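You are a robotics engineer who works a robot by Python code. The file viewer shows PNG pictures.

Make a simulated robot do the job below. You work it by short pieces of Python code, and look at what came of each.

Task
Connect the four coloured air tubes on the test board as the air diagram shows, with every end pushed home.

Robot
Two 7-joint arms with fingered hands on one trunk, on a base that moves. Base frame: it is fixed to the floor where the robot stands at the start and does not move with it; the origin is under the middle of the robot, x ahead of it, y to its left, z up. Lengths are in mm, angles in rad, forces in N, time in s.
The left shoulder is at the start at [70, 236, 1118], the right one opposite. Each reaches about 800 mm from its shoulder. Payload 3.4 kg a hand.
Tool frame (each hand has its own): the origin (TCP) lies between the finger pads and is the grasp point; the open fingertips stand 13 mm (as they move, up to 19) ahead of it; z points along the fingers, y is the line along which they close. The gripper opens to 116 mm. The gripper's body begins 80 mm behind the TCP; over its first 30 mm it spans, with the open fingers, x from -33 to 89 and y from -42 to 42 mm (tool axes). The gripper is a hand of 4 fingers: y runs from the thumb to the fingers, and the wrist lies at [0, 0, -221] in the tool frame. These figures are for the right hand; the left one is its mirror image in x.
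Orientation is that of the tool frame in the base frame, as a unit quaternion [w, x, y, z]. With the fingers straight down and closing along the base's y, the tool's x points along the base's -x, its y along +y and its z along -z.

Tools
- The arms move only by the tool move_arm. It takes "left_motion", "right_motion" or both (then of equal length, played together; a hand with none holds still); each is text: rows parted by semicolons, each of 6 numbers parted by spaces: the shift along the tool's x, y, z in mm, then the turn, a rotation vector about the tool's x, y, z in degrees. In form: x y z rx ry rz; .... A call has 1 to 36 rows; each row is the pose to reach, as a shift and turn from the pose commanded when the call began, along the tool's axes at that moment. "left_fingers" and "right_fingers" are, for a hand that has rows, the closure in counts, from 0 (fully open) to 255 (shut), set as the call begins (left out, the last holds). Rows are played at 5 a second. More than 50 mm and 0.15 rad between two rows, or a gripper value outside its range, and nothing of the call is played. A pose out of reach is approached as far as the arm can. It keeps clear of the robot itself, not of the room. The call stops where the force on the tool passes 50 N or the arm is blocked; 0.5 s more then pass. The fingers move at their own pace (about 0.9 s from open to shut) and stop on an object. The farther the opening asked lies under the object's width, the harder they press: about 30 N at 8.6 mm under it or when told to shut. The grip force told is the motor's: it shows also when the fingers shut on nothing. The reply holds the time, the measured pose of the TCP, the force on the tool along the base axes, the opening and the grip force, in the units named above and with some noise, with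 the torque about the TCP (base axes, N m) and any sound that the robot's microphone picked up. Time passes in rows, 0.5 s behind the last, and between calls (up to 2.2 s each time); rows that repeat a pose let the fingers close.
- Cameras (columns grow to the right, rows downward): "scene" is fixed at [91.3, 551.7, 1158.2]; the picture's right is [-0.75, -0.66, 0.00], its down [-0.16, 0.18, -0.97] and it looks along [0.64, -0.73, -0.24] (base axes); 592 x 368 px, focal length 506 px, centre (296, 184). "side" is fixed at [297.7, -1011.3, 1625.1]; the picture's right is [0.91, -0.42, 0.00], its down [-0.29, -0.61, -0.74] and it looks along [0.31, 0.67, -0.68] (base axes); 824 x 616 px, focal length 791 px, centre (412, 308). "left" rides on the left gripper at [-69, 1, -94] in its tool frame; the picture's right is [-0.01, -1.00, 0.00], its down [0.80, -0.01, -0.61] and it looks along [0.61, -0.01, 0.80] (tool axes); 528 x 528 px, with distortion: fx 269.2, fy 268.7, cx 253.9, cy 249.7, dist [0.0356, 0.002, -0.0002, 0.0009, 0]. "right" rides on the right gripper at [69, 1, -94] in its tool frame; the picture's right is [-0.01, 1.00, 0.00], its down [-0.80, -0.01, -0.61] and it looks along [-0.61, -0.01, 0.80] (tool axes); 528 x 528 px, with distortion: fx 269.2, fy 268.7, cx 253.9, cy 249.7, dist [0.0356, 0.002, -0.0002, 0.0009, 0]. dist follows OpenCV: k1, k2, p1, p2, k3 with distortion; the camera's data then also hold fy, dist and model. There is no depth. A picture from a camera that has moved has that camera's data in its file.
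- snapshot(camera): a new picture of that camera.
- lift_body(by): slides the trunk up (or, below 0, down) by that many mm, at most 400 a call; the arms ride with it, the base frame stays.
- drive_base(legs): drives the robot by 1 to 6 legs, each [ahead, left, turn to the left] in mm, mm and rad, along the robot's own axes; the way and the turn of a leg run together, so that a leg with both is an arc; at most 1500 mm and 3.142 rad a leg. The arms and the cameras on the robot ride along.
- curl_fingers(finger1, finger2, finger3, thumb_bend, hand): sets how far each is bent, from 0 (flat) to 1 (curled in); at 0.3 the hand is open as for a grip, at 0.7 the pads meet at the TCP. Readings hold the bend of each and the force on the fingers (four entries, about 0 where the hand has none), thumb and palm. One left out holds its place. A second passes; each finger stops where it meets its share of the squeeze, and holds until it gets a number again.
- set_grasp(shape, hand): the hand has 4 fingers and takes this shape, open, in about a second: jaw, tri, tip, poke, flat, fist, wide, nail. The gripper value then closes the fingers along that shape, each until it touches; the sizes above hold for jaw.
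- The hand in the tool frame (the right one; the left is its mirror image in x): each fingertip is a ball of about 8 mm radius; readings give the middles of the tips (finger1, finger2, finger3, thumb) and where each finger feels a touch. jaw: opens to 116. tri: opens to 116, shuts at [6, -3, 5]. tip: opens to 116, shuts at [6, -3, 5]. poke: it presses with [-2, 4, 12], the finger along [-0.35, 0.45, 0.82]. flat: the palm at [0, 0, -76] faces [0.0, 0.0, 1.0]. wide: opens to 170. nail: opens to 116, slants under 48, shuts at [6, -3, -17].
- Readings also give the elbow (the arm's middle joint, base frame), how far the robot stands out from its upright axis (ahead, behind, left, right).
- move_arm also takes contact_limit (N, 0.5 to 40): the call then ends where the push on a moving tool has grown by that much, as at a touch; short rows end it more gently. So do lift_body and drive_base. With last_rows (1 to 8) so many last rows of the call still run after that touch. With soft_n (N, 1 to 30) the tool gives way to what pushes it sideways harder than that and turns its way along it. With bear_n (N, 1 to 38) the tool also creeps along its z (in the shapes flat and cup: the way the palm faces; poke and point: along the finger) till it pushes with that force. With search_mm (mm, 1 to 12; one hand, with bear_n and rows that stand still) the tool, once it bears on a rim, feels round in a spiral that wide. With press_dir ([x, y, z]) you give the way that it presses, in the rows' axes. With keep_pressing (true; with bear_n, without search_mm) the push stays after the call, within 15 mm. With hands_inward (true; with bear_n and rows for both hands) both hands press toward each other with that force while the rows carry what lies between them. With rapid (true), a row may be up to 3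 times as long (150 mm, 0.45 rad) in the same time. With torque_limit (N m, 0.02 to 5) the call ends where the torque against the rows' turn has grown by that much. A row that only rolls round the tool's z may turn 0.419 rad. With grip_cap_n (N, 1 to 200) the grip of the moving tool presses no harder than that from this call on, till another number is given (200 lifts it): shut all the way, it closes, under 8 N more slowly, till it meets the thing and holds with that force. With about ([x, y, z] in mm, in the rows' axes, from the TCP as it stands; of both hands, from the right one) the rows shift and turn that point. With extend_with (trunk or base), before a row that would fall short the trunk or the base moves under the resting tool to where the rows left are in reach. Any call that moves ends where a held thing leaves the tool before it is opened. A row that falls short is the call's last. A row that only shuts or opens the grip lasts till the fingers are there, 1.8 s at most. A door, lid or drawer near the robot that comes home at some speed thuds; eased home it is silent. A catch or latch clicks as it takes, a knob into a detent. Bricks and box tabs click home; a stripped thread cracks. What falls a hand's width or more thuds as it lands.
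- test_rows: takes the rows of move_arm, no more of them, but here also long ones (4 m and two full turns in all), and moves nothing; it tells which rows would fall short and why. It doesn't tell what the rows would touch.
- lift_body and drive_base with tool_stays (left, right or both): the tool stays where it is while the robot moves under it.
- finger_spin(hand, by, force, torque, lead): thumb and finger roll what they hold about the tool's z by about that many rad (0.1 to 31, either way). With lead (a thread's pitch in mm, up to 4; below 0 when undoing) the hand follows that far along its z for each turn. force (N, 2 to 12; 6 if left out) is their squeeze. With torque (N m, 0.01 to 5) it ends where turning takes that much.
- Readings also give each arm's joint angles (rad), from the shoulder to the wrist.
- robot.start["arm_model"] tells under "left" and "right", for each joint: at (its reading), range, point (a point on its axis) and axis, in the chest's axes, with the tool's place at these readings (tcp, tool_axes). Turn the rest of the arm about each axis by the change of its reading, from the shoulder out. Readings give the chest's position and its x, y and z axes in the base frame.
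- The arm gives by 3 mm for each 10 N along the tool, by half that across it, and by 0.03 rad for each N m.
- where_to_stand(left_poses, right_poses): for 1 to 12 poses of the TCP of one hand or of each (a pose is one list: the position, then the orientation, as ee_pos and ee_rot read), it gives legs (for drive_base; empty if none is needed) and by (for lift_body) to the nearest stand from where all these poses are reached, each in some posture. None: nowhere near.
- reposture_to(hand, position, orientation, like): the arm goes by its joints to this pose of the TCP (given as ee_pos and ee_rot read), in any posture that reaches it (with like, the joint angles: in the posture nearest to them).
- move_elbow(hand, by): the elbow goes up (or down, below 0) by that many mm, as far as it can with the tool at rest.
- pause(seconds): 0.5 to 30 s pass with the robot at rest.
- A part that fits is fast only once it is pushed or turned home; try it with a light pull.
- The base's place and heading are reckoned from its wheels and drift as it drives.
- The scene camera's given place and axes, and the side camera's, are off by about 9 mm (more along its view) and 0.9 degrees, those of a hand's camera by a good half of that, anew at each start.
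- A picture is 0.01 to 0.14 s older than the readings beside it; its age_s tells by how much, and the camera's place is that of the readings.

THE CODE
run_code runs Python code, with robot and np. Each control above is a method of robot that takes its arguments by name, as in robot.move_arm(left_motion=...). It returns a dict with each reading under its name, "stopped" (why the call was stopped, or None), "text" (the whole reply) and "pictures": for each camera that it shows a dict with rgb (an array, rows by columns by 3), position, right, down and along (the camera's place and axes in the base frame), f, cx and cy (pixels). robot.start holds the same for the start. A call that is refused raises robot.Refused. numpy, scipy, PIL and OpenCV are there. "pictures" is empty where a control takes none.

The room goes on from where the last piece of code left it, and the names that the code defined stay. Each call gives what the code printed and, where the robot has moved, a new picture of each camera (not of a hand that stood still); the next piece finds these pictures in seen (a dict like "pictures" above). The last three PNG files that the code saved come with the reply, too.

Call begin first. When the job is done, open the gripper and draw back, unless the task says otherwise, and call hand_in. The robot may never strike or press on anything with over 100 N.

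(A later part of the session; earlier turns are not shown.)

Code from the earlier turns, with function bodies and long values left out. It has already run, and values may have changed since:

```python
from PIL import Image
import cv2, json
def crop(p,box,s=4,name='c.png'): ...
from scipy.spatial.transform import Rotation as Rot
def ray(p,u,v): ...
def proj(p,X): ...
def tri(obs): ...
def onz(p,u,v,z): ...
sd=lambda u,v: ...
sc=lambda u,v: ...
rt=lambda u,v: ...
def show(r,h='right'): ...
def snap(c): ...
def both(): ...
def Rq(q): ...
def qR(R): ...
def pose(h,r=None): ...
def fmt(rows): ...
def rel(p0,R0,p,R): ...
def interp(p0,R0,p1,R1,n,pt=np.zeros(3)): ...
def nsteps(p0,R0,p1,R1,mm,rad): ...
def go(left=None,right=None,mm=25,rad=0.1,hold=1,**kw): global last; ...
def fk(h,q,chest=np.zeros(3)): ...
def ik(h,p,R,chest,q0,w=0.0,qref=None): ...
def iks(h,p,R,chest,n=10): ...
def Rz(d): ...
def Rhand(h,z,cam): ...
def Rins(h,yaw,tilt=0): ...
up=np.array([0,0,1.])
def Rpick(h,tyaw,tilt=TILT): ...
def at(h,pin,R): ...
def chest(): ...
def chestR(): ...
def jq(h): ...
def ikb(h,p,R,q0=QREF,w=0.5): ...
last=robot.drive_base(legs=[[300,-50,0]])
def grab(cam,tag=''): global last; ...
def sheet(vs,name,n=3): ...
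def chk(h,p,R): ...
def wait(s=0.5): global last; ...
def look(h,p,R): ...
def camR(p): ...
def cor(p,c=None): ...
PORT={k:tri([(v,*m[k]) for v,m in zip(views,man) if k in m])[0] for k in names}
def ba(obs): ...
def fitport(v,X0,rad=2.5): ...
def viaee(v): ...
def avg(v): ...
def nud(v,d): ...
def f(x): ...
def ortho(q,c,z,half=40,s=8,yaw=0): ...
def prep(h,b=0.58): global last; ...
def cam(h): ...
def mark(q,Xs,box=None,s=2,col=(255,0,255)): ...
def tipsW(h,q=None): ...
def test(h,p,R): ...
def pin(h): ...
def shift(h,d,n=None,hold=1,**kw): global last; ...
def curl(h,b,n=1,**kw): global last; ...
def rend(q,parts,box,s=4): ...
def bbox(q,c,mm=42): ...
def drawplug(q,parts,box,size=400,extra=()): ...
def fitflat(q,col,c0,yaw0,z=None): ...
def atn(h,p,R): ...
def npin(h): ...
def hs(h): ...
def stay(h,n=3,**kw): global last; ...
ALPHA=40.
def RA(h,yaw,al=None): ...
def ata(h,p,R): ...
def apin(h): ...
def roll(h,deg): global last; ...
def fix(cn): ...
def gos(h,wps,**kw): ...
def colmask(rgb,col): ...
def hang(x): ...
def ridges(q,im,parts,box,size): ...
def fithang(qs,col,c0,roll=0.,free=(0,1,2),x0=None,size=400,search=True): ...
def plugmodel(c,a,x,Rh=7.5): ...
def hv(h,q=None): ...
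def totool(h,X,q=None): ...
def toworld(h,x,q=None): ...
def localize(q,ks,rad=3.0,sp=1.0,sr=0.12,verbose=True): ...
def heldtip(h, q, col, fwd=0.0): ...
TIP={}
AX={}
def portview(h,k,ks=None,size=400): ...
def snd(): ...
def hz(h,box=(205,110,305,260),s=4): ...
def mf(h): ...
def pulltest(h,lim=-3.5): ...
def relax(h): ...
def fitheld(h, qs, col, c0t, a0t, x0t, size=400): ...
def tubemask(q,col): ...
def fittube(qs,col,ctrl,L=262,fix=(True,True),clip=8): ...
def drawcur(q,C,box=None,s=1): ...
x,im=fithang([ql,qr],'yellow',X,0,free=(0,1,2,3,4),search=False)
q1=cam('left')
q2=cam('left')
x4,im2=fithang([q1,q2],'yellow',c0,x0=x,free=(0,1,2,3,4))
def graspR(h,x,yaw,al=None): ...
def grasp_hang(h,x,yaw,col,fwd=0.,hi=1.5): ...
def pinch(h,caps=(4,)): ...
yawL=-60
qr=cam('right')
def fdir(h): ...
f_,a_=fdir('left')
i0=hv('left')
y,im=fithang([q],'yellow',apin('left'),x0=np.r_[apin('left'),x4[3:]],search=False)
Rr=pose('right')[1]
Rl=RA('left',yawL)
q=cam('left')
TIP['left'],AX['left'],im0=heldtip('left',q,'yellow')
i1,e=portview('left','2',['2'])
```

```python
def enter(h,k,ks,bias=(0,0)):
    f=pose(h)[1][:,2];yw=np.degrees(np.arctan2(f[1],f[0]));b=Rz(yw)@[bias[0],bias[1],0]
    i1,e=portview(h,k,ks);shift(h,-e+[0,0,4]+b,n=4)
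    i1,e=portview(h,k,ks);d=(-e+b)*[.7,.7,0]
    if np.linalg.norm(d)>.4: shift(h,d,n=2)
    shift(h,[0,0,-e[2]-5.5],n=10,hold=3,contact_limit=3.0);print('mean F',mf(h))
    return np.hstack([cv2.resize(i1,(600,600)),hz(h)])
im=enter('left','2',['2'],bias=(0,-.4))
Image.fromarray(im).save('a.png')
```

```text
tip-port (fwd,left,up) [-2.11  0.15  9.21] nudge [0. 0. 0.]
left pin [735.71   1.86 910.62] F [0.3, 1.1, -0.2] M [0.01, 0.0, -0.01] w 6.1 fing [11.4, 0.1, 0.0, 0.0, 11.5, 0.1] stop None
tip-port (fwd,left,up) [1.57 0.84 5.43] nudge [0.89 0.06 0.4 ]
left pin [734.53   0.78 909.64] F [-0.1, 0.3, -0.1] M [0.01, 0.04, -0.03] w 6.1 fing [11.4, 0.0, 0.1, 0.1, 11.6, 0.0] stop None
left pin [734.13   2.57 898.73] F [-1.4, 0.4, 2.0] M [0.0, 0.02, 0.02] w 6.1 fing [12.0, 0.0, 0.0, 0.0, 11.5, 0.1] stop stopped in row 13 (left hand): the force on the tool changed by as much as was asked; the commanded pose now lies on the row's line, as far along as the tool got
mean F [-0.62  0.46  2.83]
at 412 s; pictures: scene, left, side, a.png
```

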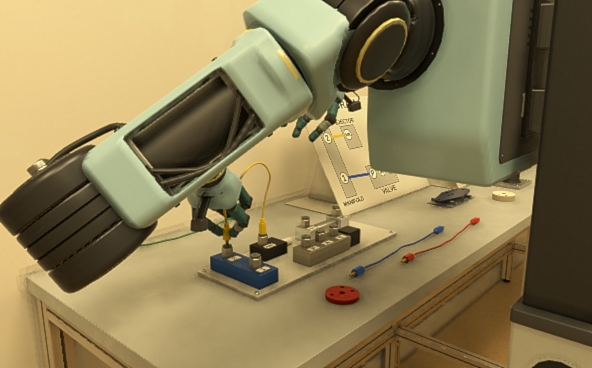

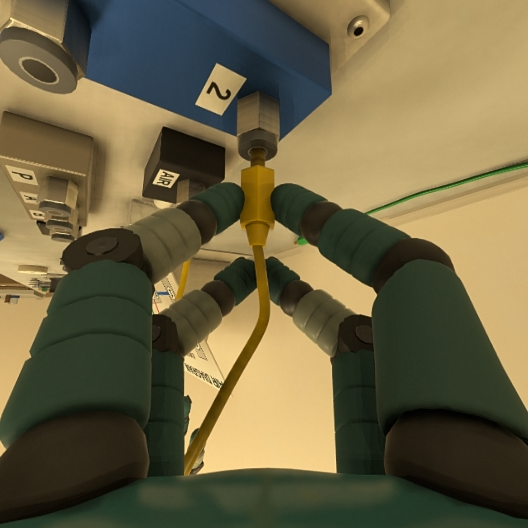

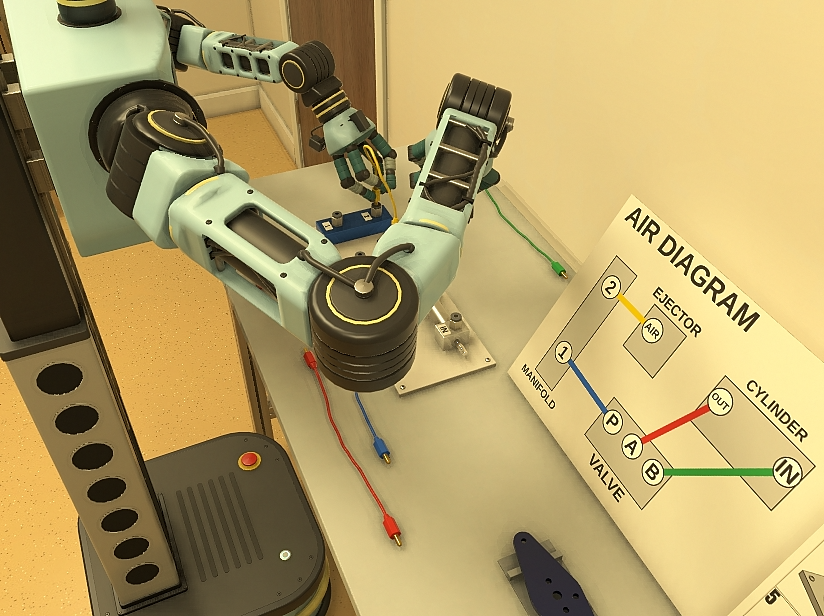

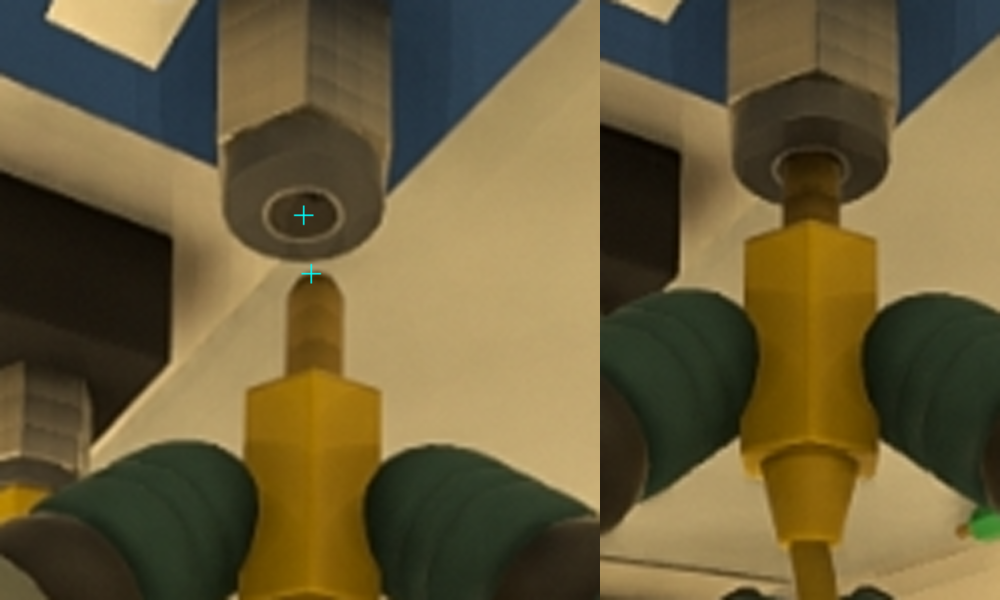

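```python
def portview(h,k,ks=None,size=400):
    q=cam(h);q2,d=localize(q,ks or [k],rad=7.5,verbose=False);tipw=toworld(h,TIP[h],q2)
    f=q['pose'][h][1][:,2];yw=np.degrees(np.arctan2(f[1],f[0]))
    print('tip-port (fwd,left,up)',Rz(yw).T@(tipw-PORT[k]),'nudge',d[:3])
    return drawplug(q2,[],bbox(q2,PORT[k]+[0,0,10],30),size,extra=[tipw,PORT[k]]),tipw-PORT[k]
import io,contextlib
def quiet(fn,*a,**k):
    with contextlib.redirect_stdout(io.StringIO()): return fn(*a,**k)
def heard(): return [l for l in last['text'].split('\n') if l.startswith('heard')]
def pushhome(h):
    quiet(stay,h,4,**{h+'_fingers':255},grip_cap_n=17);snap_=False;tot=0
    for i in range(14):
        f=mf(h);st=3.0 if f[2]<7 and not snap_ else 1.5
        lat=np.clip(f[:2]*0.12,-.5,.5)*(np.linalg.norm(f[:2])>1.2)
        quiet(shift,h,[lat[0],lat[1],-st],n=3,hold=3,contact_limit=12.0);tot+=st
        print('down %.1f'%tot,'F',mf(h),'z %.1f'%apin(h)[2],'fing',last[h+'_finger forces'][0],heard(),last['stopped'] or '')
        snap_=snap_ or any('snap' in s or 'click' in s for s in heard())
        if (snap_ and mf(h)[2]>13.5) or mf(h)[2]>19 or last['stopped'] or tot>22: break
    return snap_
def check(h):
    i0=hz(h);quiet(pulltest,h);print('pull',mf(h));i1=hz(h);quiet(relax,h);return np.hstack([i0,i1])
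ok=pushhome('left');print(ok)
Image.fromarray(check('left') if ok else hz('left')).save('a.png')
```

```text
down 3.0 F [-0.5   0.61  4.28] z 875.1 fing 17.3 [] 
down 6.0 F [-1.02  0.21  4.72] z 872.2 fing 18.0 [] 
down 9.0 F [-1.08  0.39  7.83] z 869.0 fing 18.6 [] 
down 10.5 F [-1.32  0.21 10.  ] z 869.0 fing 19.1 [] 
down 12.0 F [-1.27  0.05 12.  ] z 868.7 fing 19.5 [] 
down 13.5 F [-0.85  0.97  8.73] z 865.3 fing 18.9 [] 
down 15.0 F [-1.02  1.02  9.51] z 863.5 fing 19.1 ['heard: snap'] 
down 16.5 F [-0.86 -0.2  12.42] z 863.1 fing 19.4 [] 
down 18.0 F [-0.86  1.31 14.92] z 864.5 fing 19.8 [] 
True
pull [-1.15  0.18 -4.73]
at 436 s; pictures: scene, left, side, a.png
```

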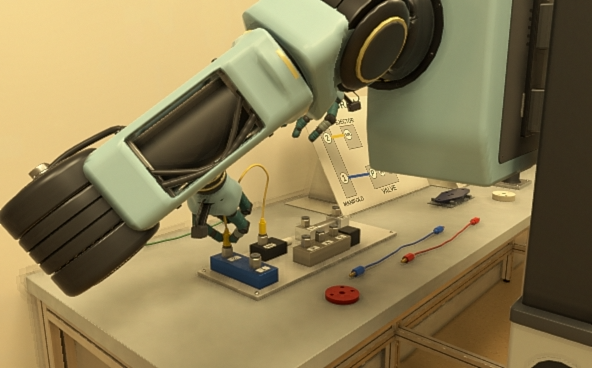

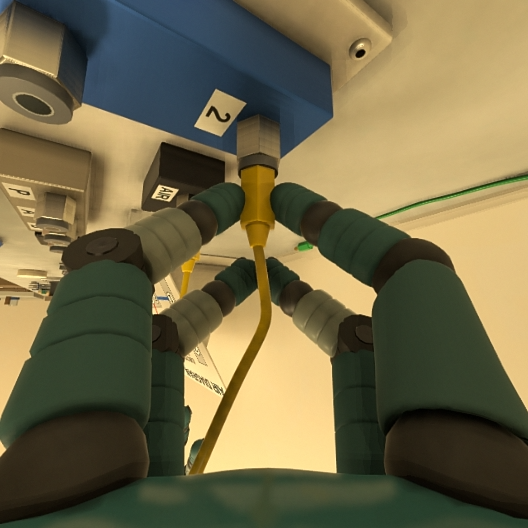

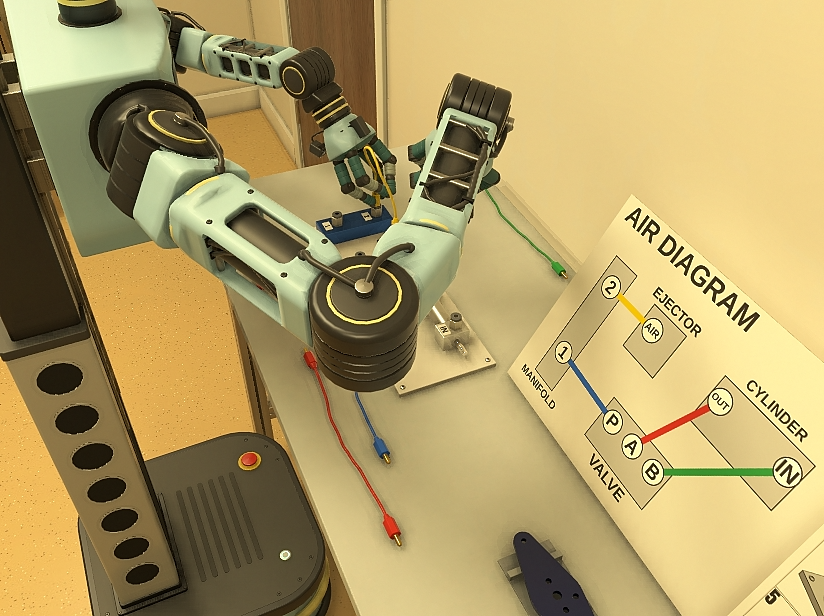

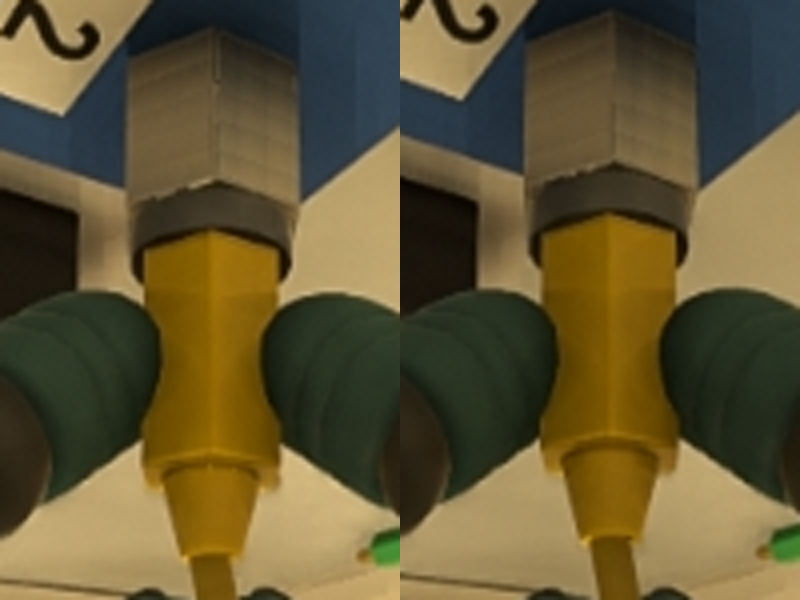

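```python
def release(h,op=160,back=(25,25),back2=(35,40)):
    quiet(stay,h,4,**{h+'_fingers':op});R=pose(h)[1];f=R[:,2]*[1,1,0];f/=np.linalg.norm(f)
    shift(h,-R[:,2]*back[0]-f*back[1],n=6,contact_limit=4)
    if last['stopped']: return False
    shift(h,-R[:,2]*back2[0]-f*back2[1],n=5,contact_limit=4);return not last['stopped']
release('left',150)
wait(2)
```

```text
left pin [713.13  37.17 907.53] F [-0.4, -0.2, 0.0] M [-0.02, -0.01, 0.02] w 48.0 fing [0.0, 0.1, 0.0, 0.1, 0.1, 0.0] stop None
left pin [682.85  90.77 934.6 ] F [-0.4, -0.4, 0.3] M [0.0, -0.02, -0.01] w 48.0 fing [0.1, 0.1, 0.0, 0.1, 0.0, 0.0] stop None
at 446 s; pictures: scene, left, side
```

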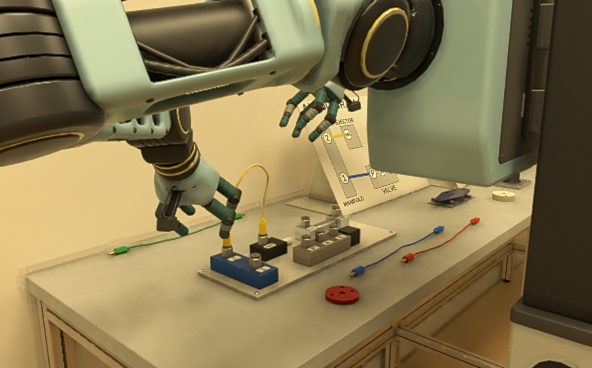

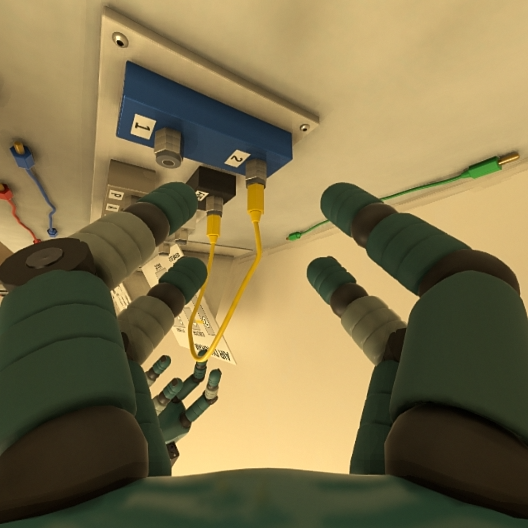

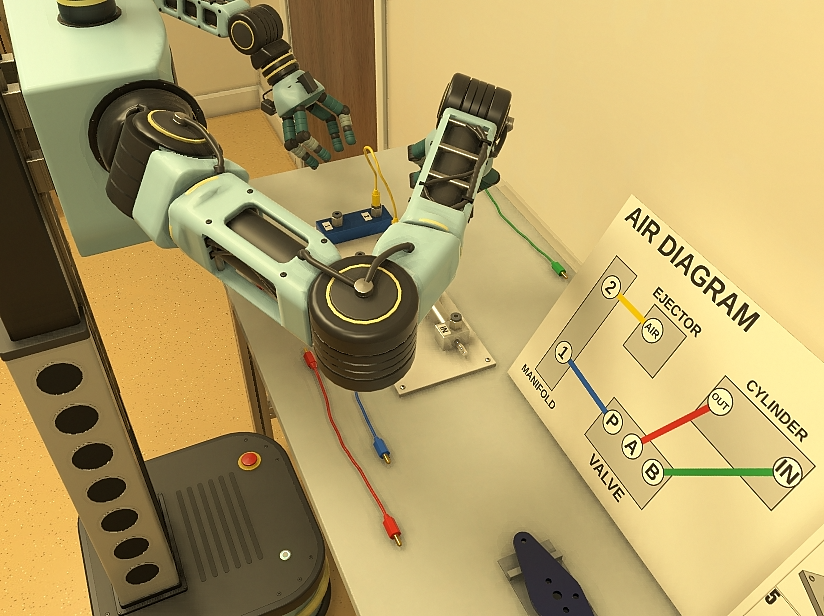

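```python
gos('left',[(np.array([720,150,930.]),RA('left',-55))])
robot.set_grasp(shape='nail',hand='left');quiet(stay,'left',5,left_fingers=235,grip_cap_n=5)
quiet(curl,'left',0.68,3);print(last['left_fingertips'])
Rd_=RA('left',0,25)
gos('left',[(np.array([800,140,900.]),RA('left',-30,30)),at('left',[915,105,865],Rd_)]);print(jq('left'))
q=cam('left');GL,gy,im=fitflat(q,'green',[950,99],80,z=807.3);print(GL,gy)
Image.fromarray(np.hstack([cv2.resize(im,(640,640)),ortho(q,[960,100],800.8,80,4)])).save('a.png')
```

```text
left at [719.8 151.7 930. ] err [-0.2  1.7  0. ] rot err 0.31 F [-0.2, 0.4, 0.1] w 48.0 stop None
[[-18.3, 12.7, -17.1], [18.7, 7.1, -7.9], [18.5, -6.4, -7.9], [-18.9, -12.0, -16.6]]
left at [799.9 140.2 900.6] err [-0.1  0.2  0.6] rot err 0.30 F [-0.4, 0.5, 0.8] w 10.1 stop None
left at [893.4 104.3 859.7] err [-2.48 -0.7  -1.35] rot err 0.31 F [-0.4, 0.5, -0.4] w 10.1 stop None
[ 0.82  0.48 -0.92  1.52  0.6  -1.41 -0.81]
[947.2   96.61 807.3 ] 92.53325233507726
at 459 s; pictures: scene, left, side, a.png
```

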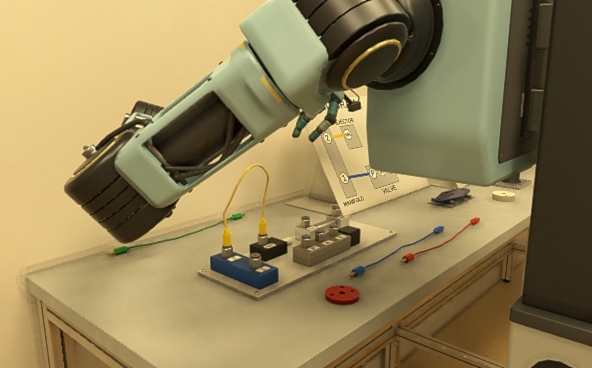

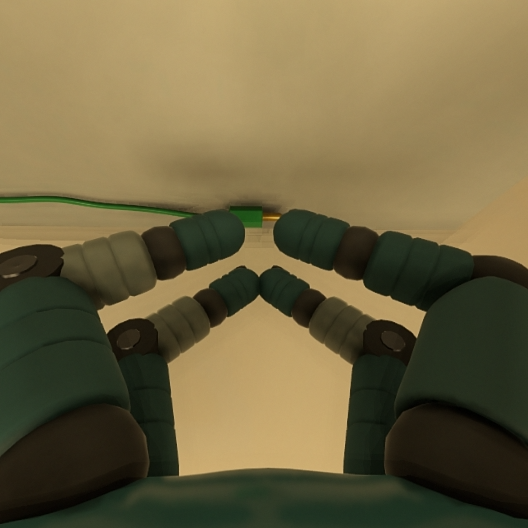

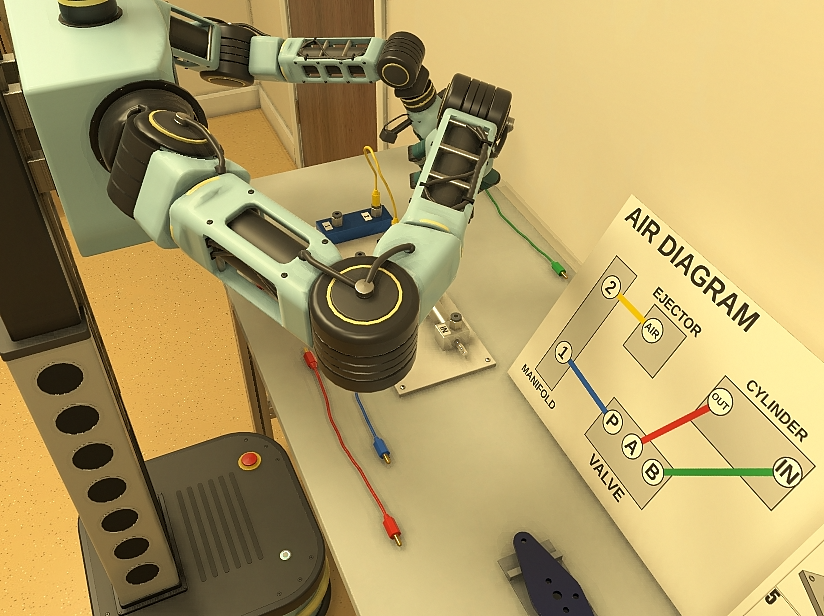

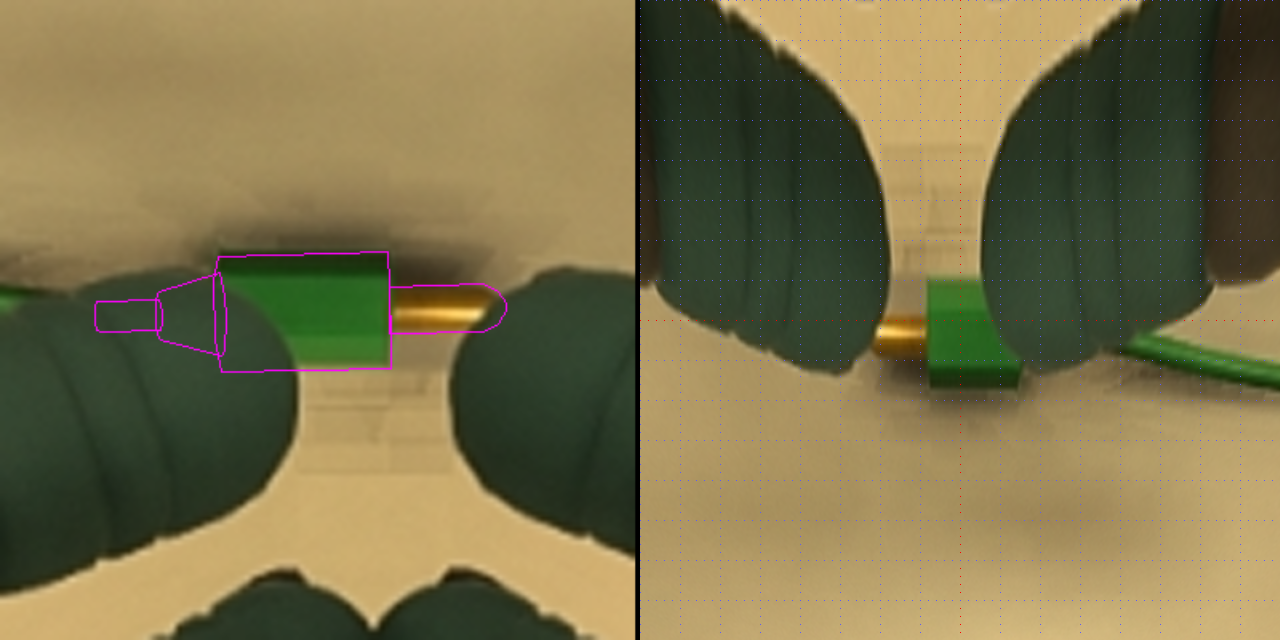

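```python
quiet(curl,'left',0.58,3);quiet(curl,'left',0.68,1);print(last['left_fingertips'])
assert last['left_fingertips'][1][2]>1
Rd_=RA('left',0,15)
gos('left',[at('left',[940,96,850],Rd_),at('left',[968,96,832],Rd_)],mm=8,contact_limit=4);print(tipsW('left'))
q0=cam('left')
shift('left',[0,0,-24],n=16,contact_limit=2.5);print(tipsW('left'),last.get('left_touch'))
q1=cam('left')
Image.fromarray(np.hstack([mark(x,[],(150,160,370,330),s=3) for x in (q0,q1)])).save('a.png')
```

```text
[[-18.3, 12.7, -17.1], [19.1, 20.6, 6.3], [19.1, -21.3, 6.7], [-18.9, -12.0, -16.6]]
left at [923.1  96.  849. ] err [ 2.62  0.   -0.43] rot err 0.18 F [0.1, -0.6, -0.4] w 10.1 stop None
left at [948.3  97.8 832.2] err [-0.18  1.8   0.77] rot err 0.42 F [0.3, -0.4, -0.6] w 10.1 stop None
[[926.28  85.04 844.06]
 [967.98  85.51 832.84]
 [967.03 110.3  832.29]
 [925.69 109.73 843.31]]
left pin [967.12  97.01 810.09] F [-0.7, -0.4, 0.6] M [0.04, -0.01, -0.03] w 10.1 fing [0.0, 0.1, 0.1, 0.1, 0.1, 0.0] stop stopped in row 17 (left hand): the force on the tool changed by as much as was asked; the commanded pose now lies on the row's line, as far along as the tool got
[[925.55  84.14 821.32]
 [967.58  85.81 810.56]
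 [967.17 107.81 810.79]
 [924.97 108.83 820.56]] None
at 474 s; pictures: scene, left, side, a.png
```

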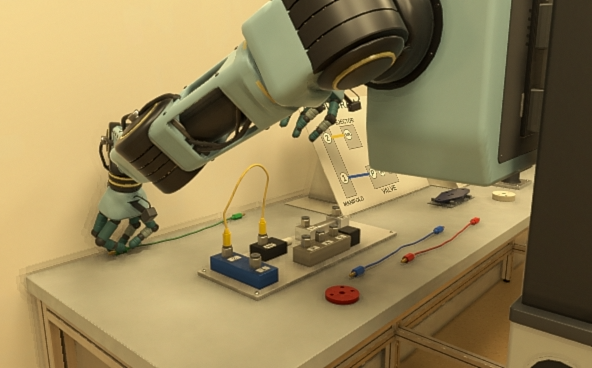

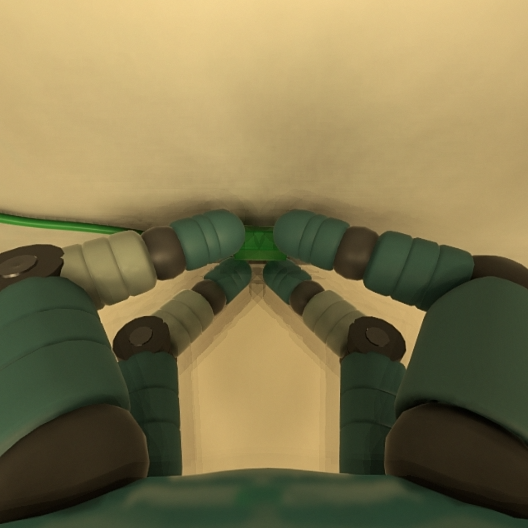

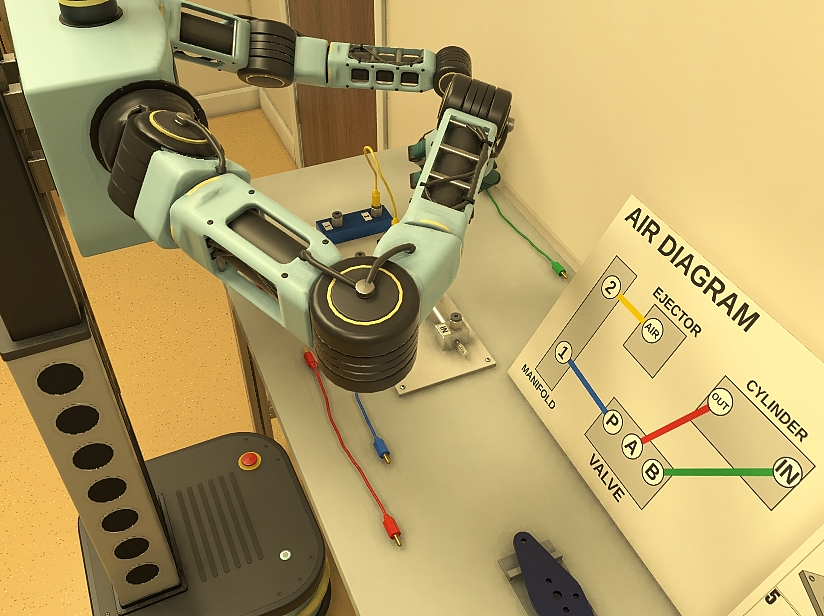

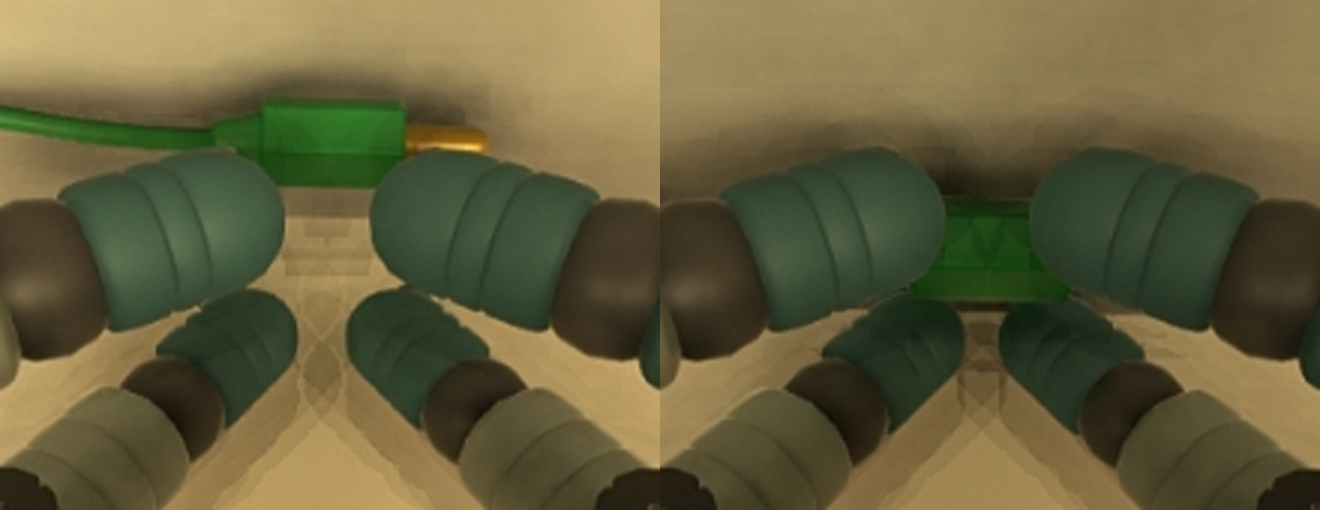

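```python
shift('left',[0,0,0.8],n=1)
shift('left',[-105,-6,0],n=24,contact_limit=6)
shift('left',[5,0,6],n=2);shift('left',[0,0,45],n=4)
robot.set_grasp(shape='nail',hand='left')
NA={'right':np.array([19,0,-17.5]),'left':np.array([-19,0,-17.5])}
def Rn(h,tyaw,tilt=0):   # upright, camera toward the plug's tip
    t=Rz(tyaw)@[1,0,0];c,s=np.cos(np.radians(tilt)),np.sin(np.radians(tilt));return Rhand(h,t*s-up*c,t*c+up*s)
def atna(h,p,R): return np.array(p,float)-R@NA[h],R
gos('left',[atna('left',[845,92,880],Rn('left',105))],left_fingers=185);print(jq('left'))
q=cam('left');GL,gy,im=fitflat(q,'green',[848,91],100,z=807.3);print(GL,gy)
Image.fromarray(im).save('a.png')
```

```text
left pin [967.12  98.11 811.09] F [-0.2, -0.4, 0.1] M [0.01, 0.01, 0.01] w 10.1 fing [0.1, 0.0, 0.1, 0.0, 0.0, 0.1] stop None
left pin [864.02  91.61 812.09] F [-0.3, 0.3, 1.0] M [-0.03, 0.01, 0.0] w 10.1 fing [0.1, 0.2, 0.0, 0.0, 0.0, 0.0] stop None
left pin [867.82  91.01 817.29] F [0.5, 0.3, 0.5] M [0.0, 0.02, -0.04] w 10.1 fing [0.0, 0.0, 0.1, 0.0, 0.1, 0.1] stop None
left pin [867.42  91.41 860.69] F [-0.3, -0.7, -0.2] M [-0.01, 0.01, -0.02] w 10.1 fing [0.0, 0.0, 0.0, 0.0, 0.0, 0.1] stop None
left at [849.5  74.7 864.6] err [-0.42  1.05  2.1 ] rot err 0.12 F [0.0, -0.5, -0.5] w 31.9 stop None
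[ 1.06  0.35 -1.08  1.23  1.02 -1.67 -2.15]
[845.51  93.87 807.3 ] 111.89002429622465
at 487 s; pictures: scene, left, side, a.png
```

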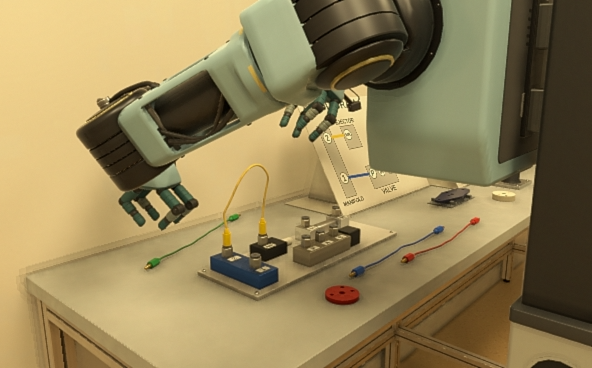

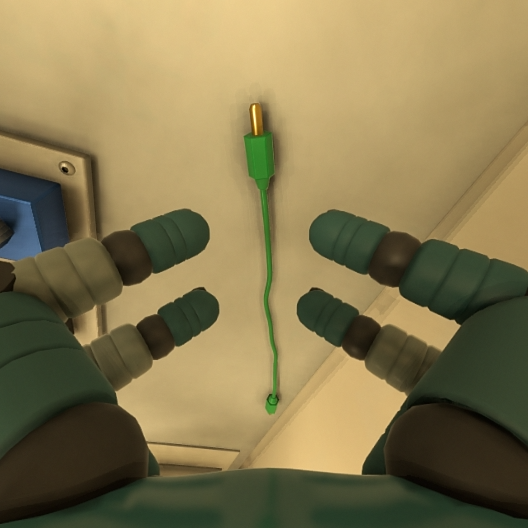

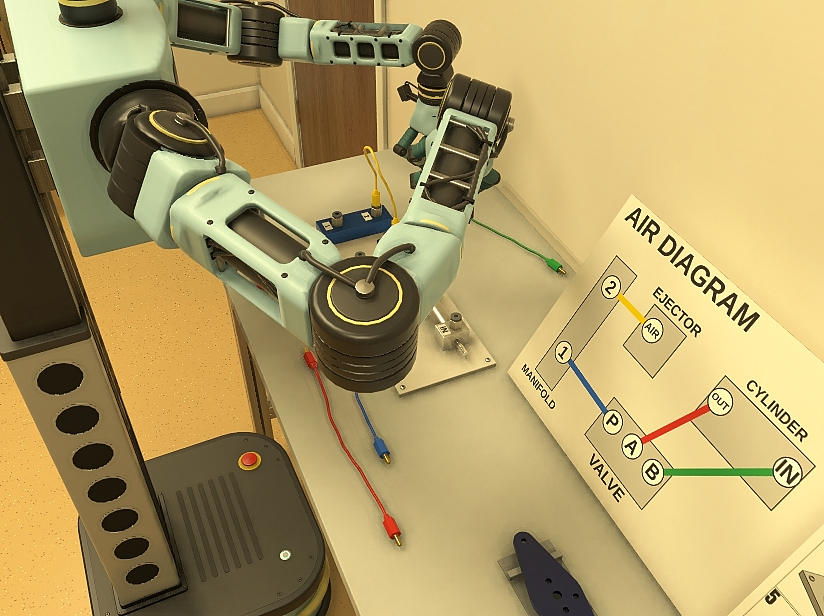

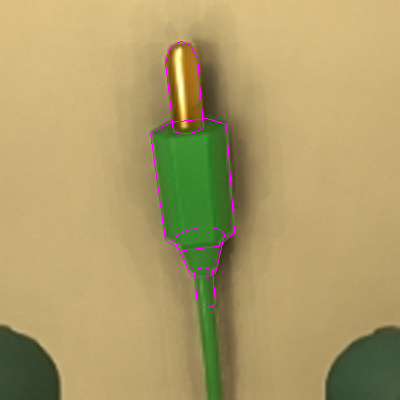

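```python
def napin(h):
    p,R=pose(h);return p+R@NA[h]
def nailpick(h,col,c,yaw,op=200):
    R=Rn(h,yaw);quiet(go,**{h:atna(h,[c[0],c[1],832],R)},mm=15,**{h+'_fingers':op},grip_cap_n=5)
    q=cam(h);c,yaw2,im=fitflat(q,col,c,yaw,z=807.3);print('plug',c,yaw2)
    quiet(shift,h,np.r_[c[:2],816]-napin(h),n=3)
    quiet(shift,h,[0,0,-12],n=12,contact_limit=2.2);print('touch at',napin(h),last['stopped'] is not None)
    quiet(stay,h,8,**{h+'_fingers':255},grip_cap_n=5,bear_n=3)
    shift(h,[0,0,24]-Rz(yaw)@[2,0,0],n=4);hs(h)
    return np.hstack([im,cv2.resize(mark(cam(h),[],(178,190,338,350),s=3),(400,400))])
im=nailpick('left','green',GL,gy)
Image.fromarray(im).save('a.png')
```

```text
plug [846.26  93.59 807.3 ] 111.89058732075398
touch at [846.33  93.16 809.58] True
left pin [859.7   56.96 809.65] F [0.4, 0.3, -0.2] M [-0.04, -0.01, -0.01] w 0.1 fing [0.0, 0.1, 0.0, 0.1, 0.1, 0.0] stop None
left npin [859.68  57.02 831.65] F [0.4, 0.3, -0.2] w 0.1 ff 0.1 fing [0.0, 0.1, 0.0, 0.1, 0.1, 0.0] 
  tips [[-19.3, 7.2, -16.4], [19.1, 8.0, -15.7], [19.2, -8.5, -17.8], [-19.2, -6.3, -17.6]] 
  touch None None
at 498 s; pictures: scene, left, side, a.png
```

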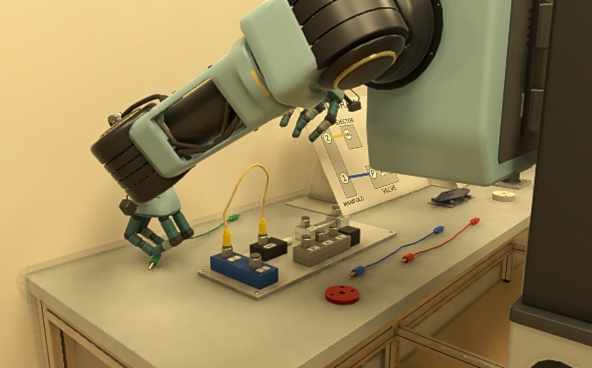

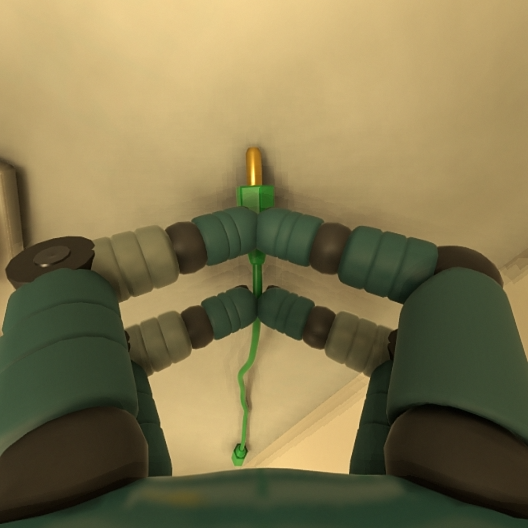

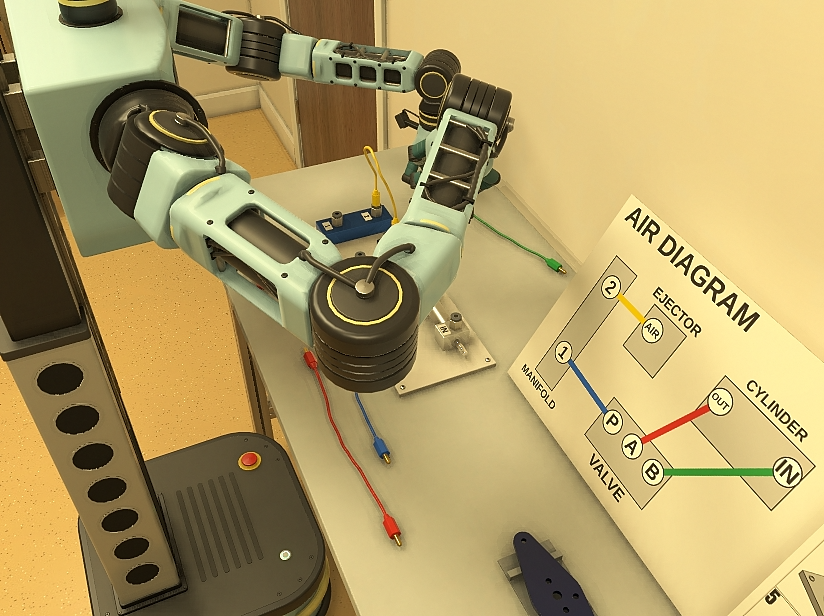

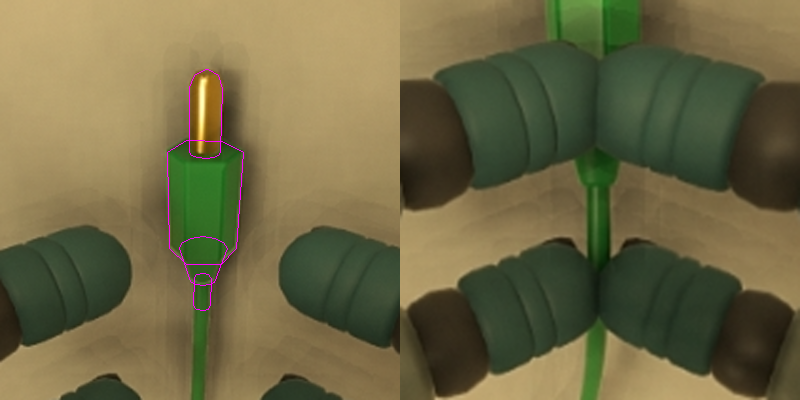

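```python
wait(2);hs('left')
s1=fix('scene');s2=fix('side');q=cam('left')
Image.fromarray(np.hstack([mark(s1,list(tipsW('left')),(115,190,245,290),s=6),mark(q,[],(195,230,315,380),s=4)])).save('a.png')
```

```text
left npin [859.58  57.02 831.55] F [0.6, -0.3, -0.1] w 0.1 ff 4.9 fing [0.1, 0.0, 0.1, 0.2, 0.0, 0.0] 
  tips [[-18.9, 5.9, -16.3], [19.2, 6.8, -16.9], [18.8, -7.6, -17.1], [-19.0, -5.0, -16.5]] 
  touch None None
at 500 s; pictures: scene, side, a.png
```

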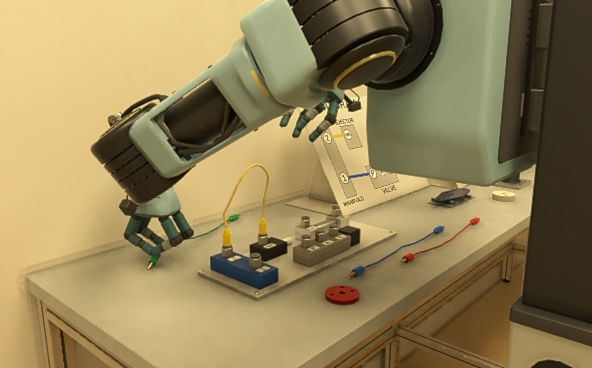

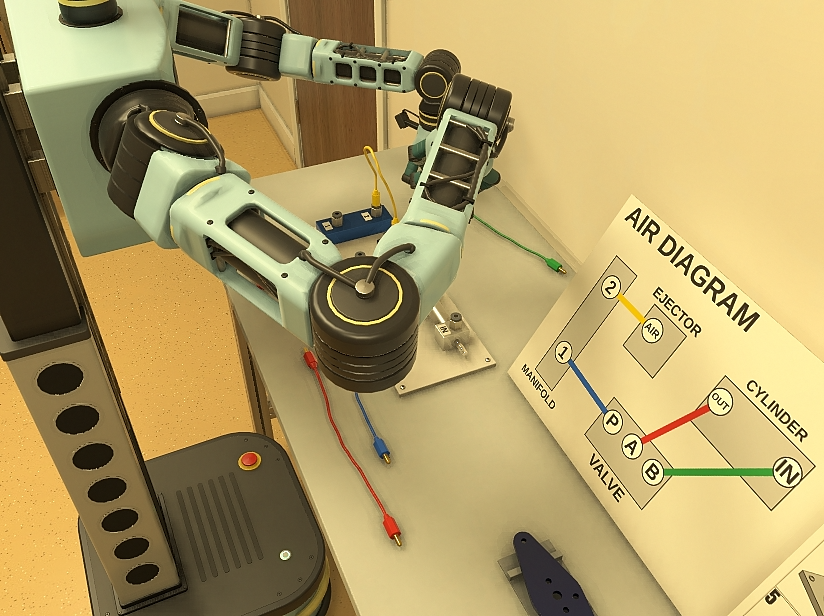

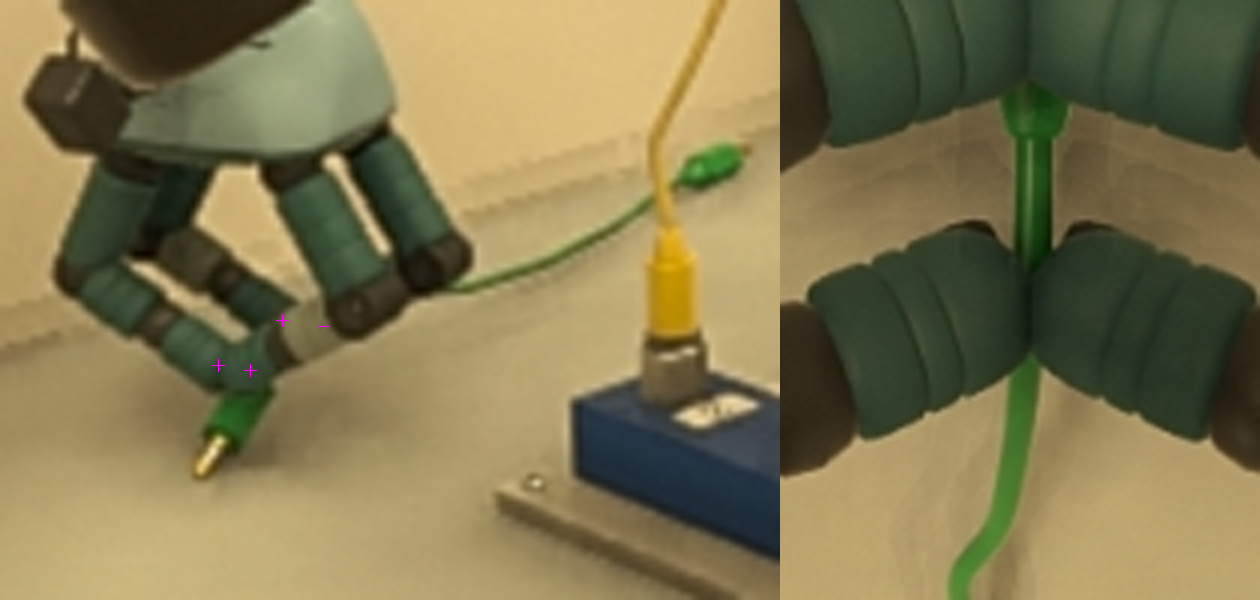

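```python
shift('left',[-0.7,2,-19],n=6)
quiet(stay,'left',4,left_fingers=200);shift('left',[0,0,22],n=3)
def nailpick(h,col,c,yaw,op=205,off=20.5,cap=6):
    R=Rn(h,yaw);t=Rz(yaw)@[1,0,0];quiet(go,**{h:atna(h,np.r_[c[:2],838]+t*5,R)},mm=15,**{h+'_fingers':op-15},grip_cap_n=cap)
    q=cam(h);c,yaw2,im=fitflat(q,col,c,yaw,z=807.3);print('plug',c,yaw2)
    if abs(yaw2-yaw)>4:
        yaw=yaw2;R=Rn(h,yaw);t=Rz(yaw)@[1,0,0];quiet(go,**{h:atna(h,np.r_[c[:2],838]+t*5,R)},mm=15)
        q=cam(h);c,yaw2,im=fitflat(q,col,c,yaw,z=807.3);print('plug',c,yaw2)
    quiet(shift,h,np.r_[c[:2],816]+t*off-napin(h),n=4,**{h+'_fingers':op})
    quiet(shift,h,[0,0,-12],n=12,contact_limit=2.2);print('touch at',napin(h),last['stopped'] is not None)
    quiet(stay,h,12,**{h+'_fingers':255},grip_cap_n=cap,bear_n=3);wait(1);hs(h)
    i1=cv2.resize(mark(cam(h),[],(178,190,338,350),s=3),(400,400))
    shift(h,[0,0,24]-Rz(yaw)@[2,0,0],n=6);wait(2);hs(h)
    return np.hstack([im,i1,cv2.resize(mark(cam(h),[],(178,190,338,350),s=3),(400,400))])
im=nailpick('left','green',GL,gy)
Image.fromarray(im).save('a.png')
```

```text
left pin [860.2   57.06 809.45] F [1.0, 0.9, -0.9] M [-0.03, -0.02, -0.01] w 0.1 fing [0.1, 0.0, 0.1, 0.0, 0.0, 0.0] stop stopped in row 2 (left hand): the held thing left the tool; the commanded pose is now the measured one
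left pin [861.62  56.17 833.45] F [-0.1, 0.3, 0.3] M [-0.05, 0.01, 0.0] w 24.5 fing [0.1, 0.1, 0.0, 0.0, 0.1, 0.0] stop None
plug [845.42  92.46 807.3 ] 112.88728001937844
touch at [839.53 111.06 809.78] True
left npin [852.81  76.33 808.35] F [0.2, 0.8, 4.1] w 1.3 ff 6.5 fing [6.4, 5.6, 6.5, 0.0, 6.7, 0.0] 
  tips [[-19.1, 9.3, -17.9], [19.5, 8.4, -17.3], [19.0, -7.9, -17.2], [-19.1, -7.2, -18.0]] 
  touch [[-19.2, 3.8, -15.7], [16.2, 3.8, -16.4], [17.2, -2.7, -15.5], [-19.8, -2.0, -16.1]] None
left pin [852.9   74.26 810.95] F [0.8, -0.4, 0.4] M [-0.01, 0.0, 0.0] w 0.0 fing [2.8, 4.9, 4.9, 0.1, 3.0, 0.1] stop None
left npin [852.78  74.32 832.75] F [-0.6, -0.4, 0.1] w 0.0 ff 6.3 fing [2.8, 5.0, 4.9, 0.0, 3.0, 0.0] 
  tips [[-18.3, 7.5, -18.4], [19.5, 8.4, -17.3], [20.0, -9.3, -17.1], [-19.4, -5.7, -17.7]] 
  touch [[-17.8, 3.1, -10.4], [16.4, 3.9, -15.0], [17.2, -3.1, -14.6], [-15.9, -1.5, -10.2]] None
at 521 s; pictures: scene, left, side, a.png
```

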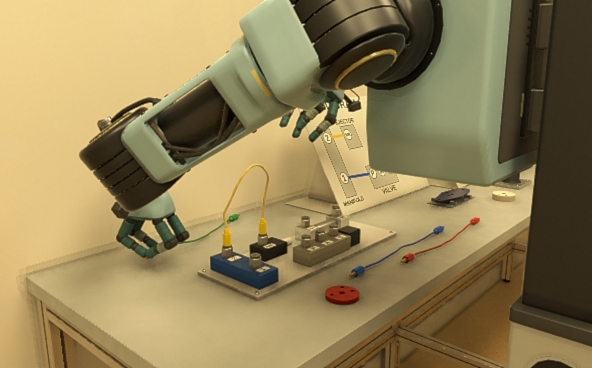

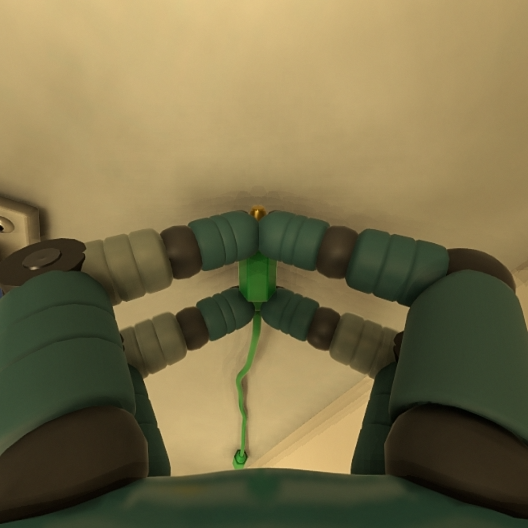

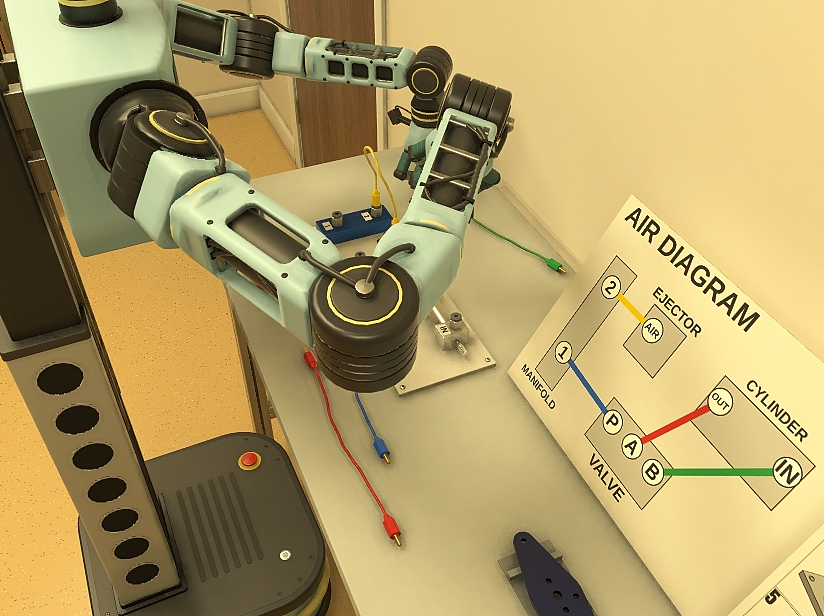

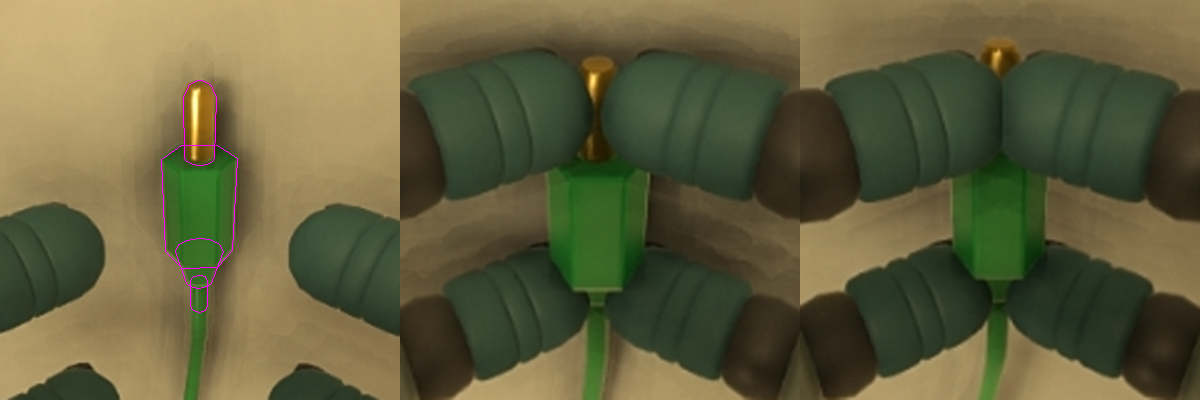

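```python
def gos(h,wps,**kw):
    for w in wps:
        t=test(h,*w)
        if not t.startswith('every'): print(t);return False
        go(**{h:w},**kw)
        if last['stopped']: return False
    return True
gos('right',[(np.array([690,-330,1030.]),RA('right',80))])
gos('left',[atna('left',[850,60,930],Rn('left',108)),atna('left',[850,-10,1030],Rn('left',108,5)),atna('left',[835,-40,1100],Rn('left',108,5)),atna('left',[815,-50,1170],Rn('left',105,5))],mm=8)
wait(2);hs('left');print(jq('left'),chest())
```

```text
right at [ 689.9 -330.3 1030.7] err [-0.1 -0.3  0.7] rot err 0.35 F [-0.7, 0.7, -0.9] w 46.7 stop None
left at [856.4  41.4 911.9] err [ 0.53 -0.53 -0.6 ] rot err 0.34 F [-0.8, 0.6, -0.5] w 0.0 stop None
left at [ 855.   -27.8 1010.4] err [-0.38 -1.25 -0.51] rot err 0.24 F [-0.8, -0.7, -0.4] w 0.0 stop None
left at [ 839.6  -55.  1081.4] err [-0.78  1.55  0.49] rot err 0.42 F [0.5, 0.2, -0.8] w 0.0 stop None
left at [ 819.3  -67.9 1151.3] err [-0.2  -1.09  0.39] rot err 0.10 F [0.3, 0.1, -0.7] w 0.0 stop None
left npin [ 824.68  -87.75 1167.09] F [-1.1, 0.2, -0.2] w 0.0 ff 5.9 fing [2.6, 4.0, 4.0, 0.0, 2.8, 0.1] 
  tips [[-18.3, 7.5, -18.4], [19.5, 8.4, -17.3], [20.0, -9.3, -17.1], [-19.4, -5.7, -17.7]] 
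  touch [[-16.2, 3.5, -10.4], [17.1, 2.2, -13.1], [16.6, -2.7, -14.0], [-13.7, -3.0, -10.1]] None
[ 1.85 -0.13 -1.35  0.73  1.59 -1.97 -1.99] [ 299.4  -49.4 1192.6]
at 537 s; pictures: scene, right, left, side
```

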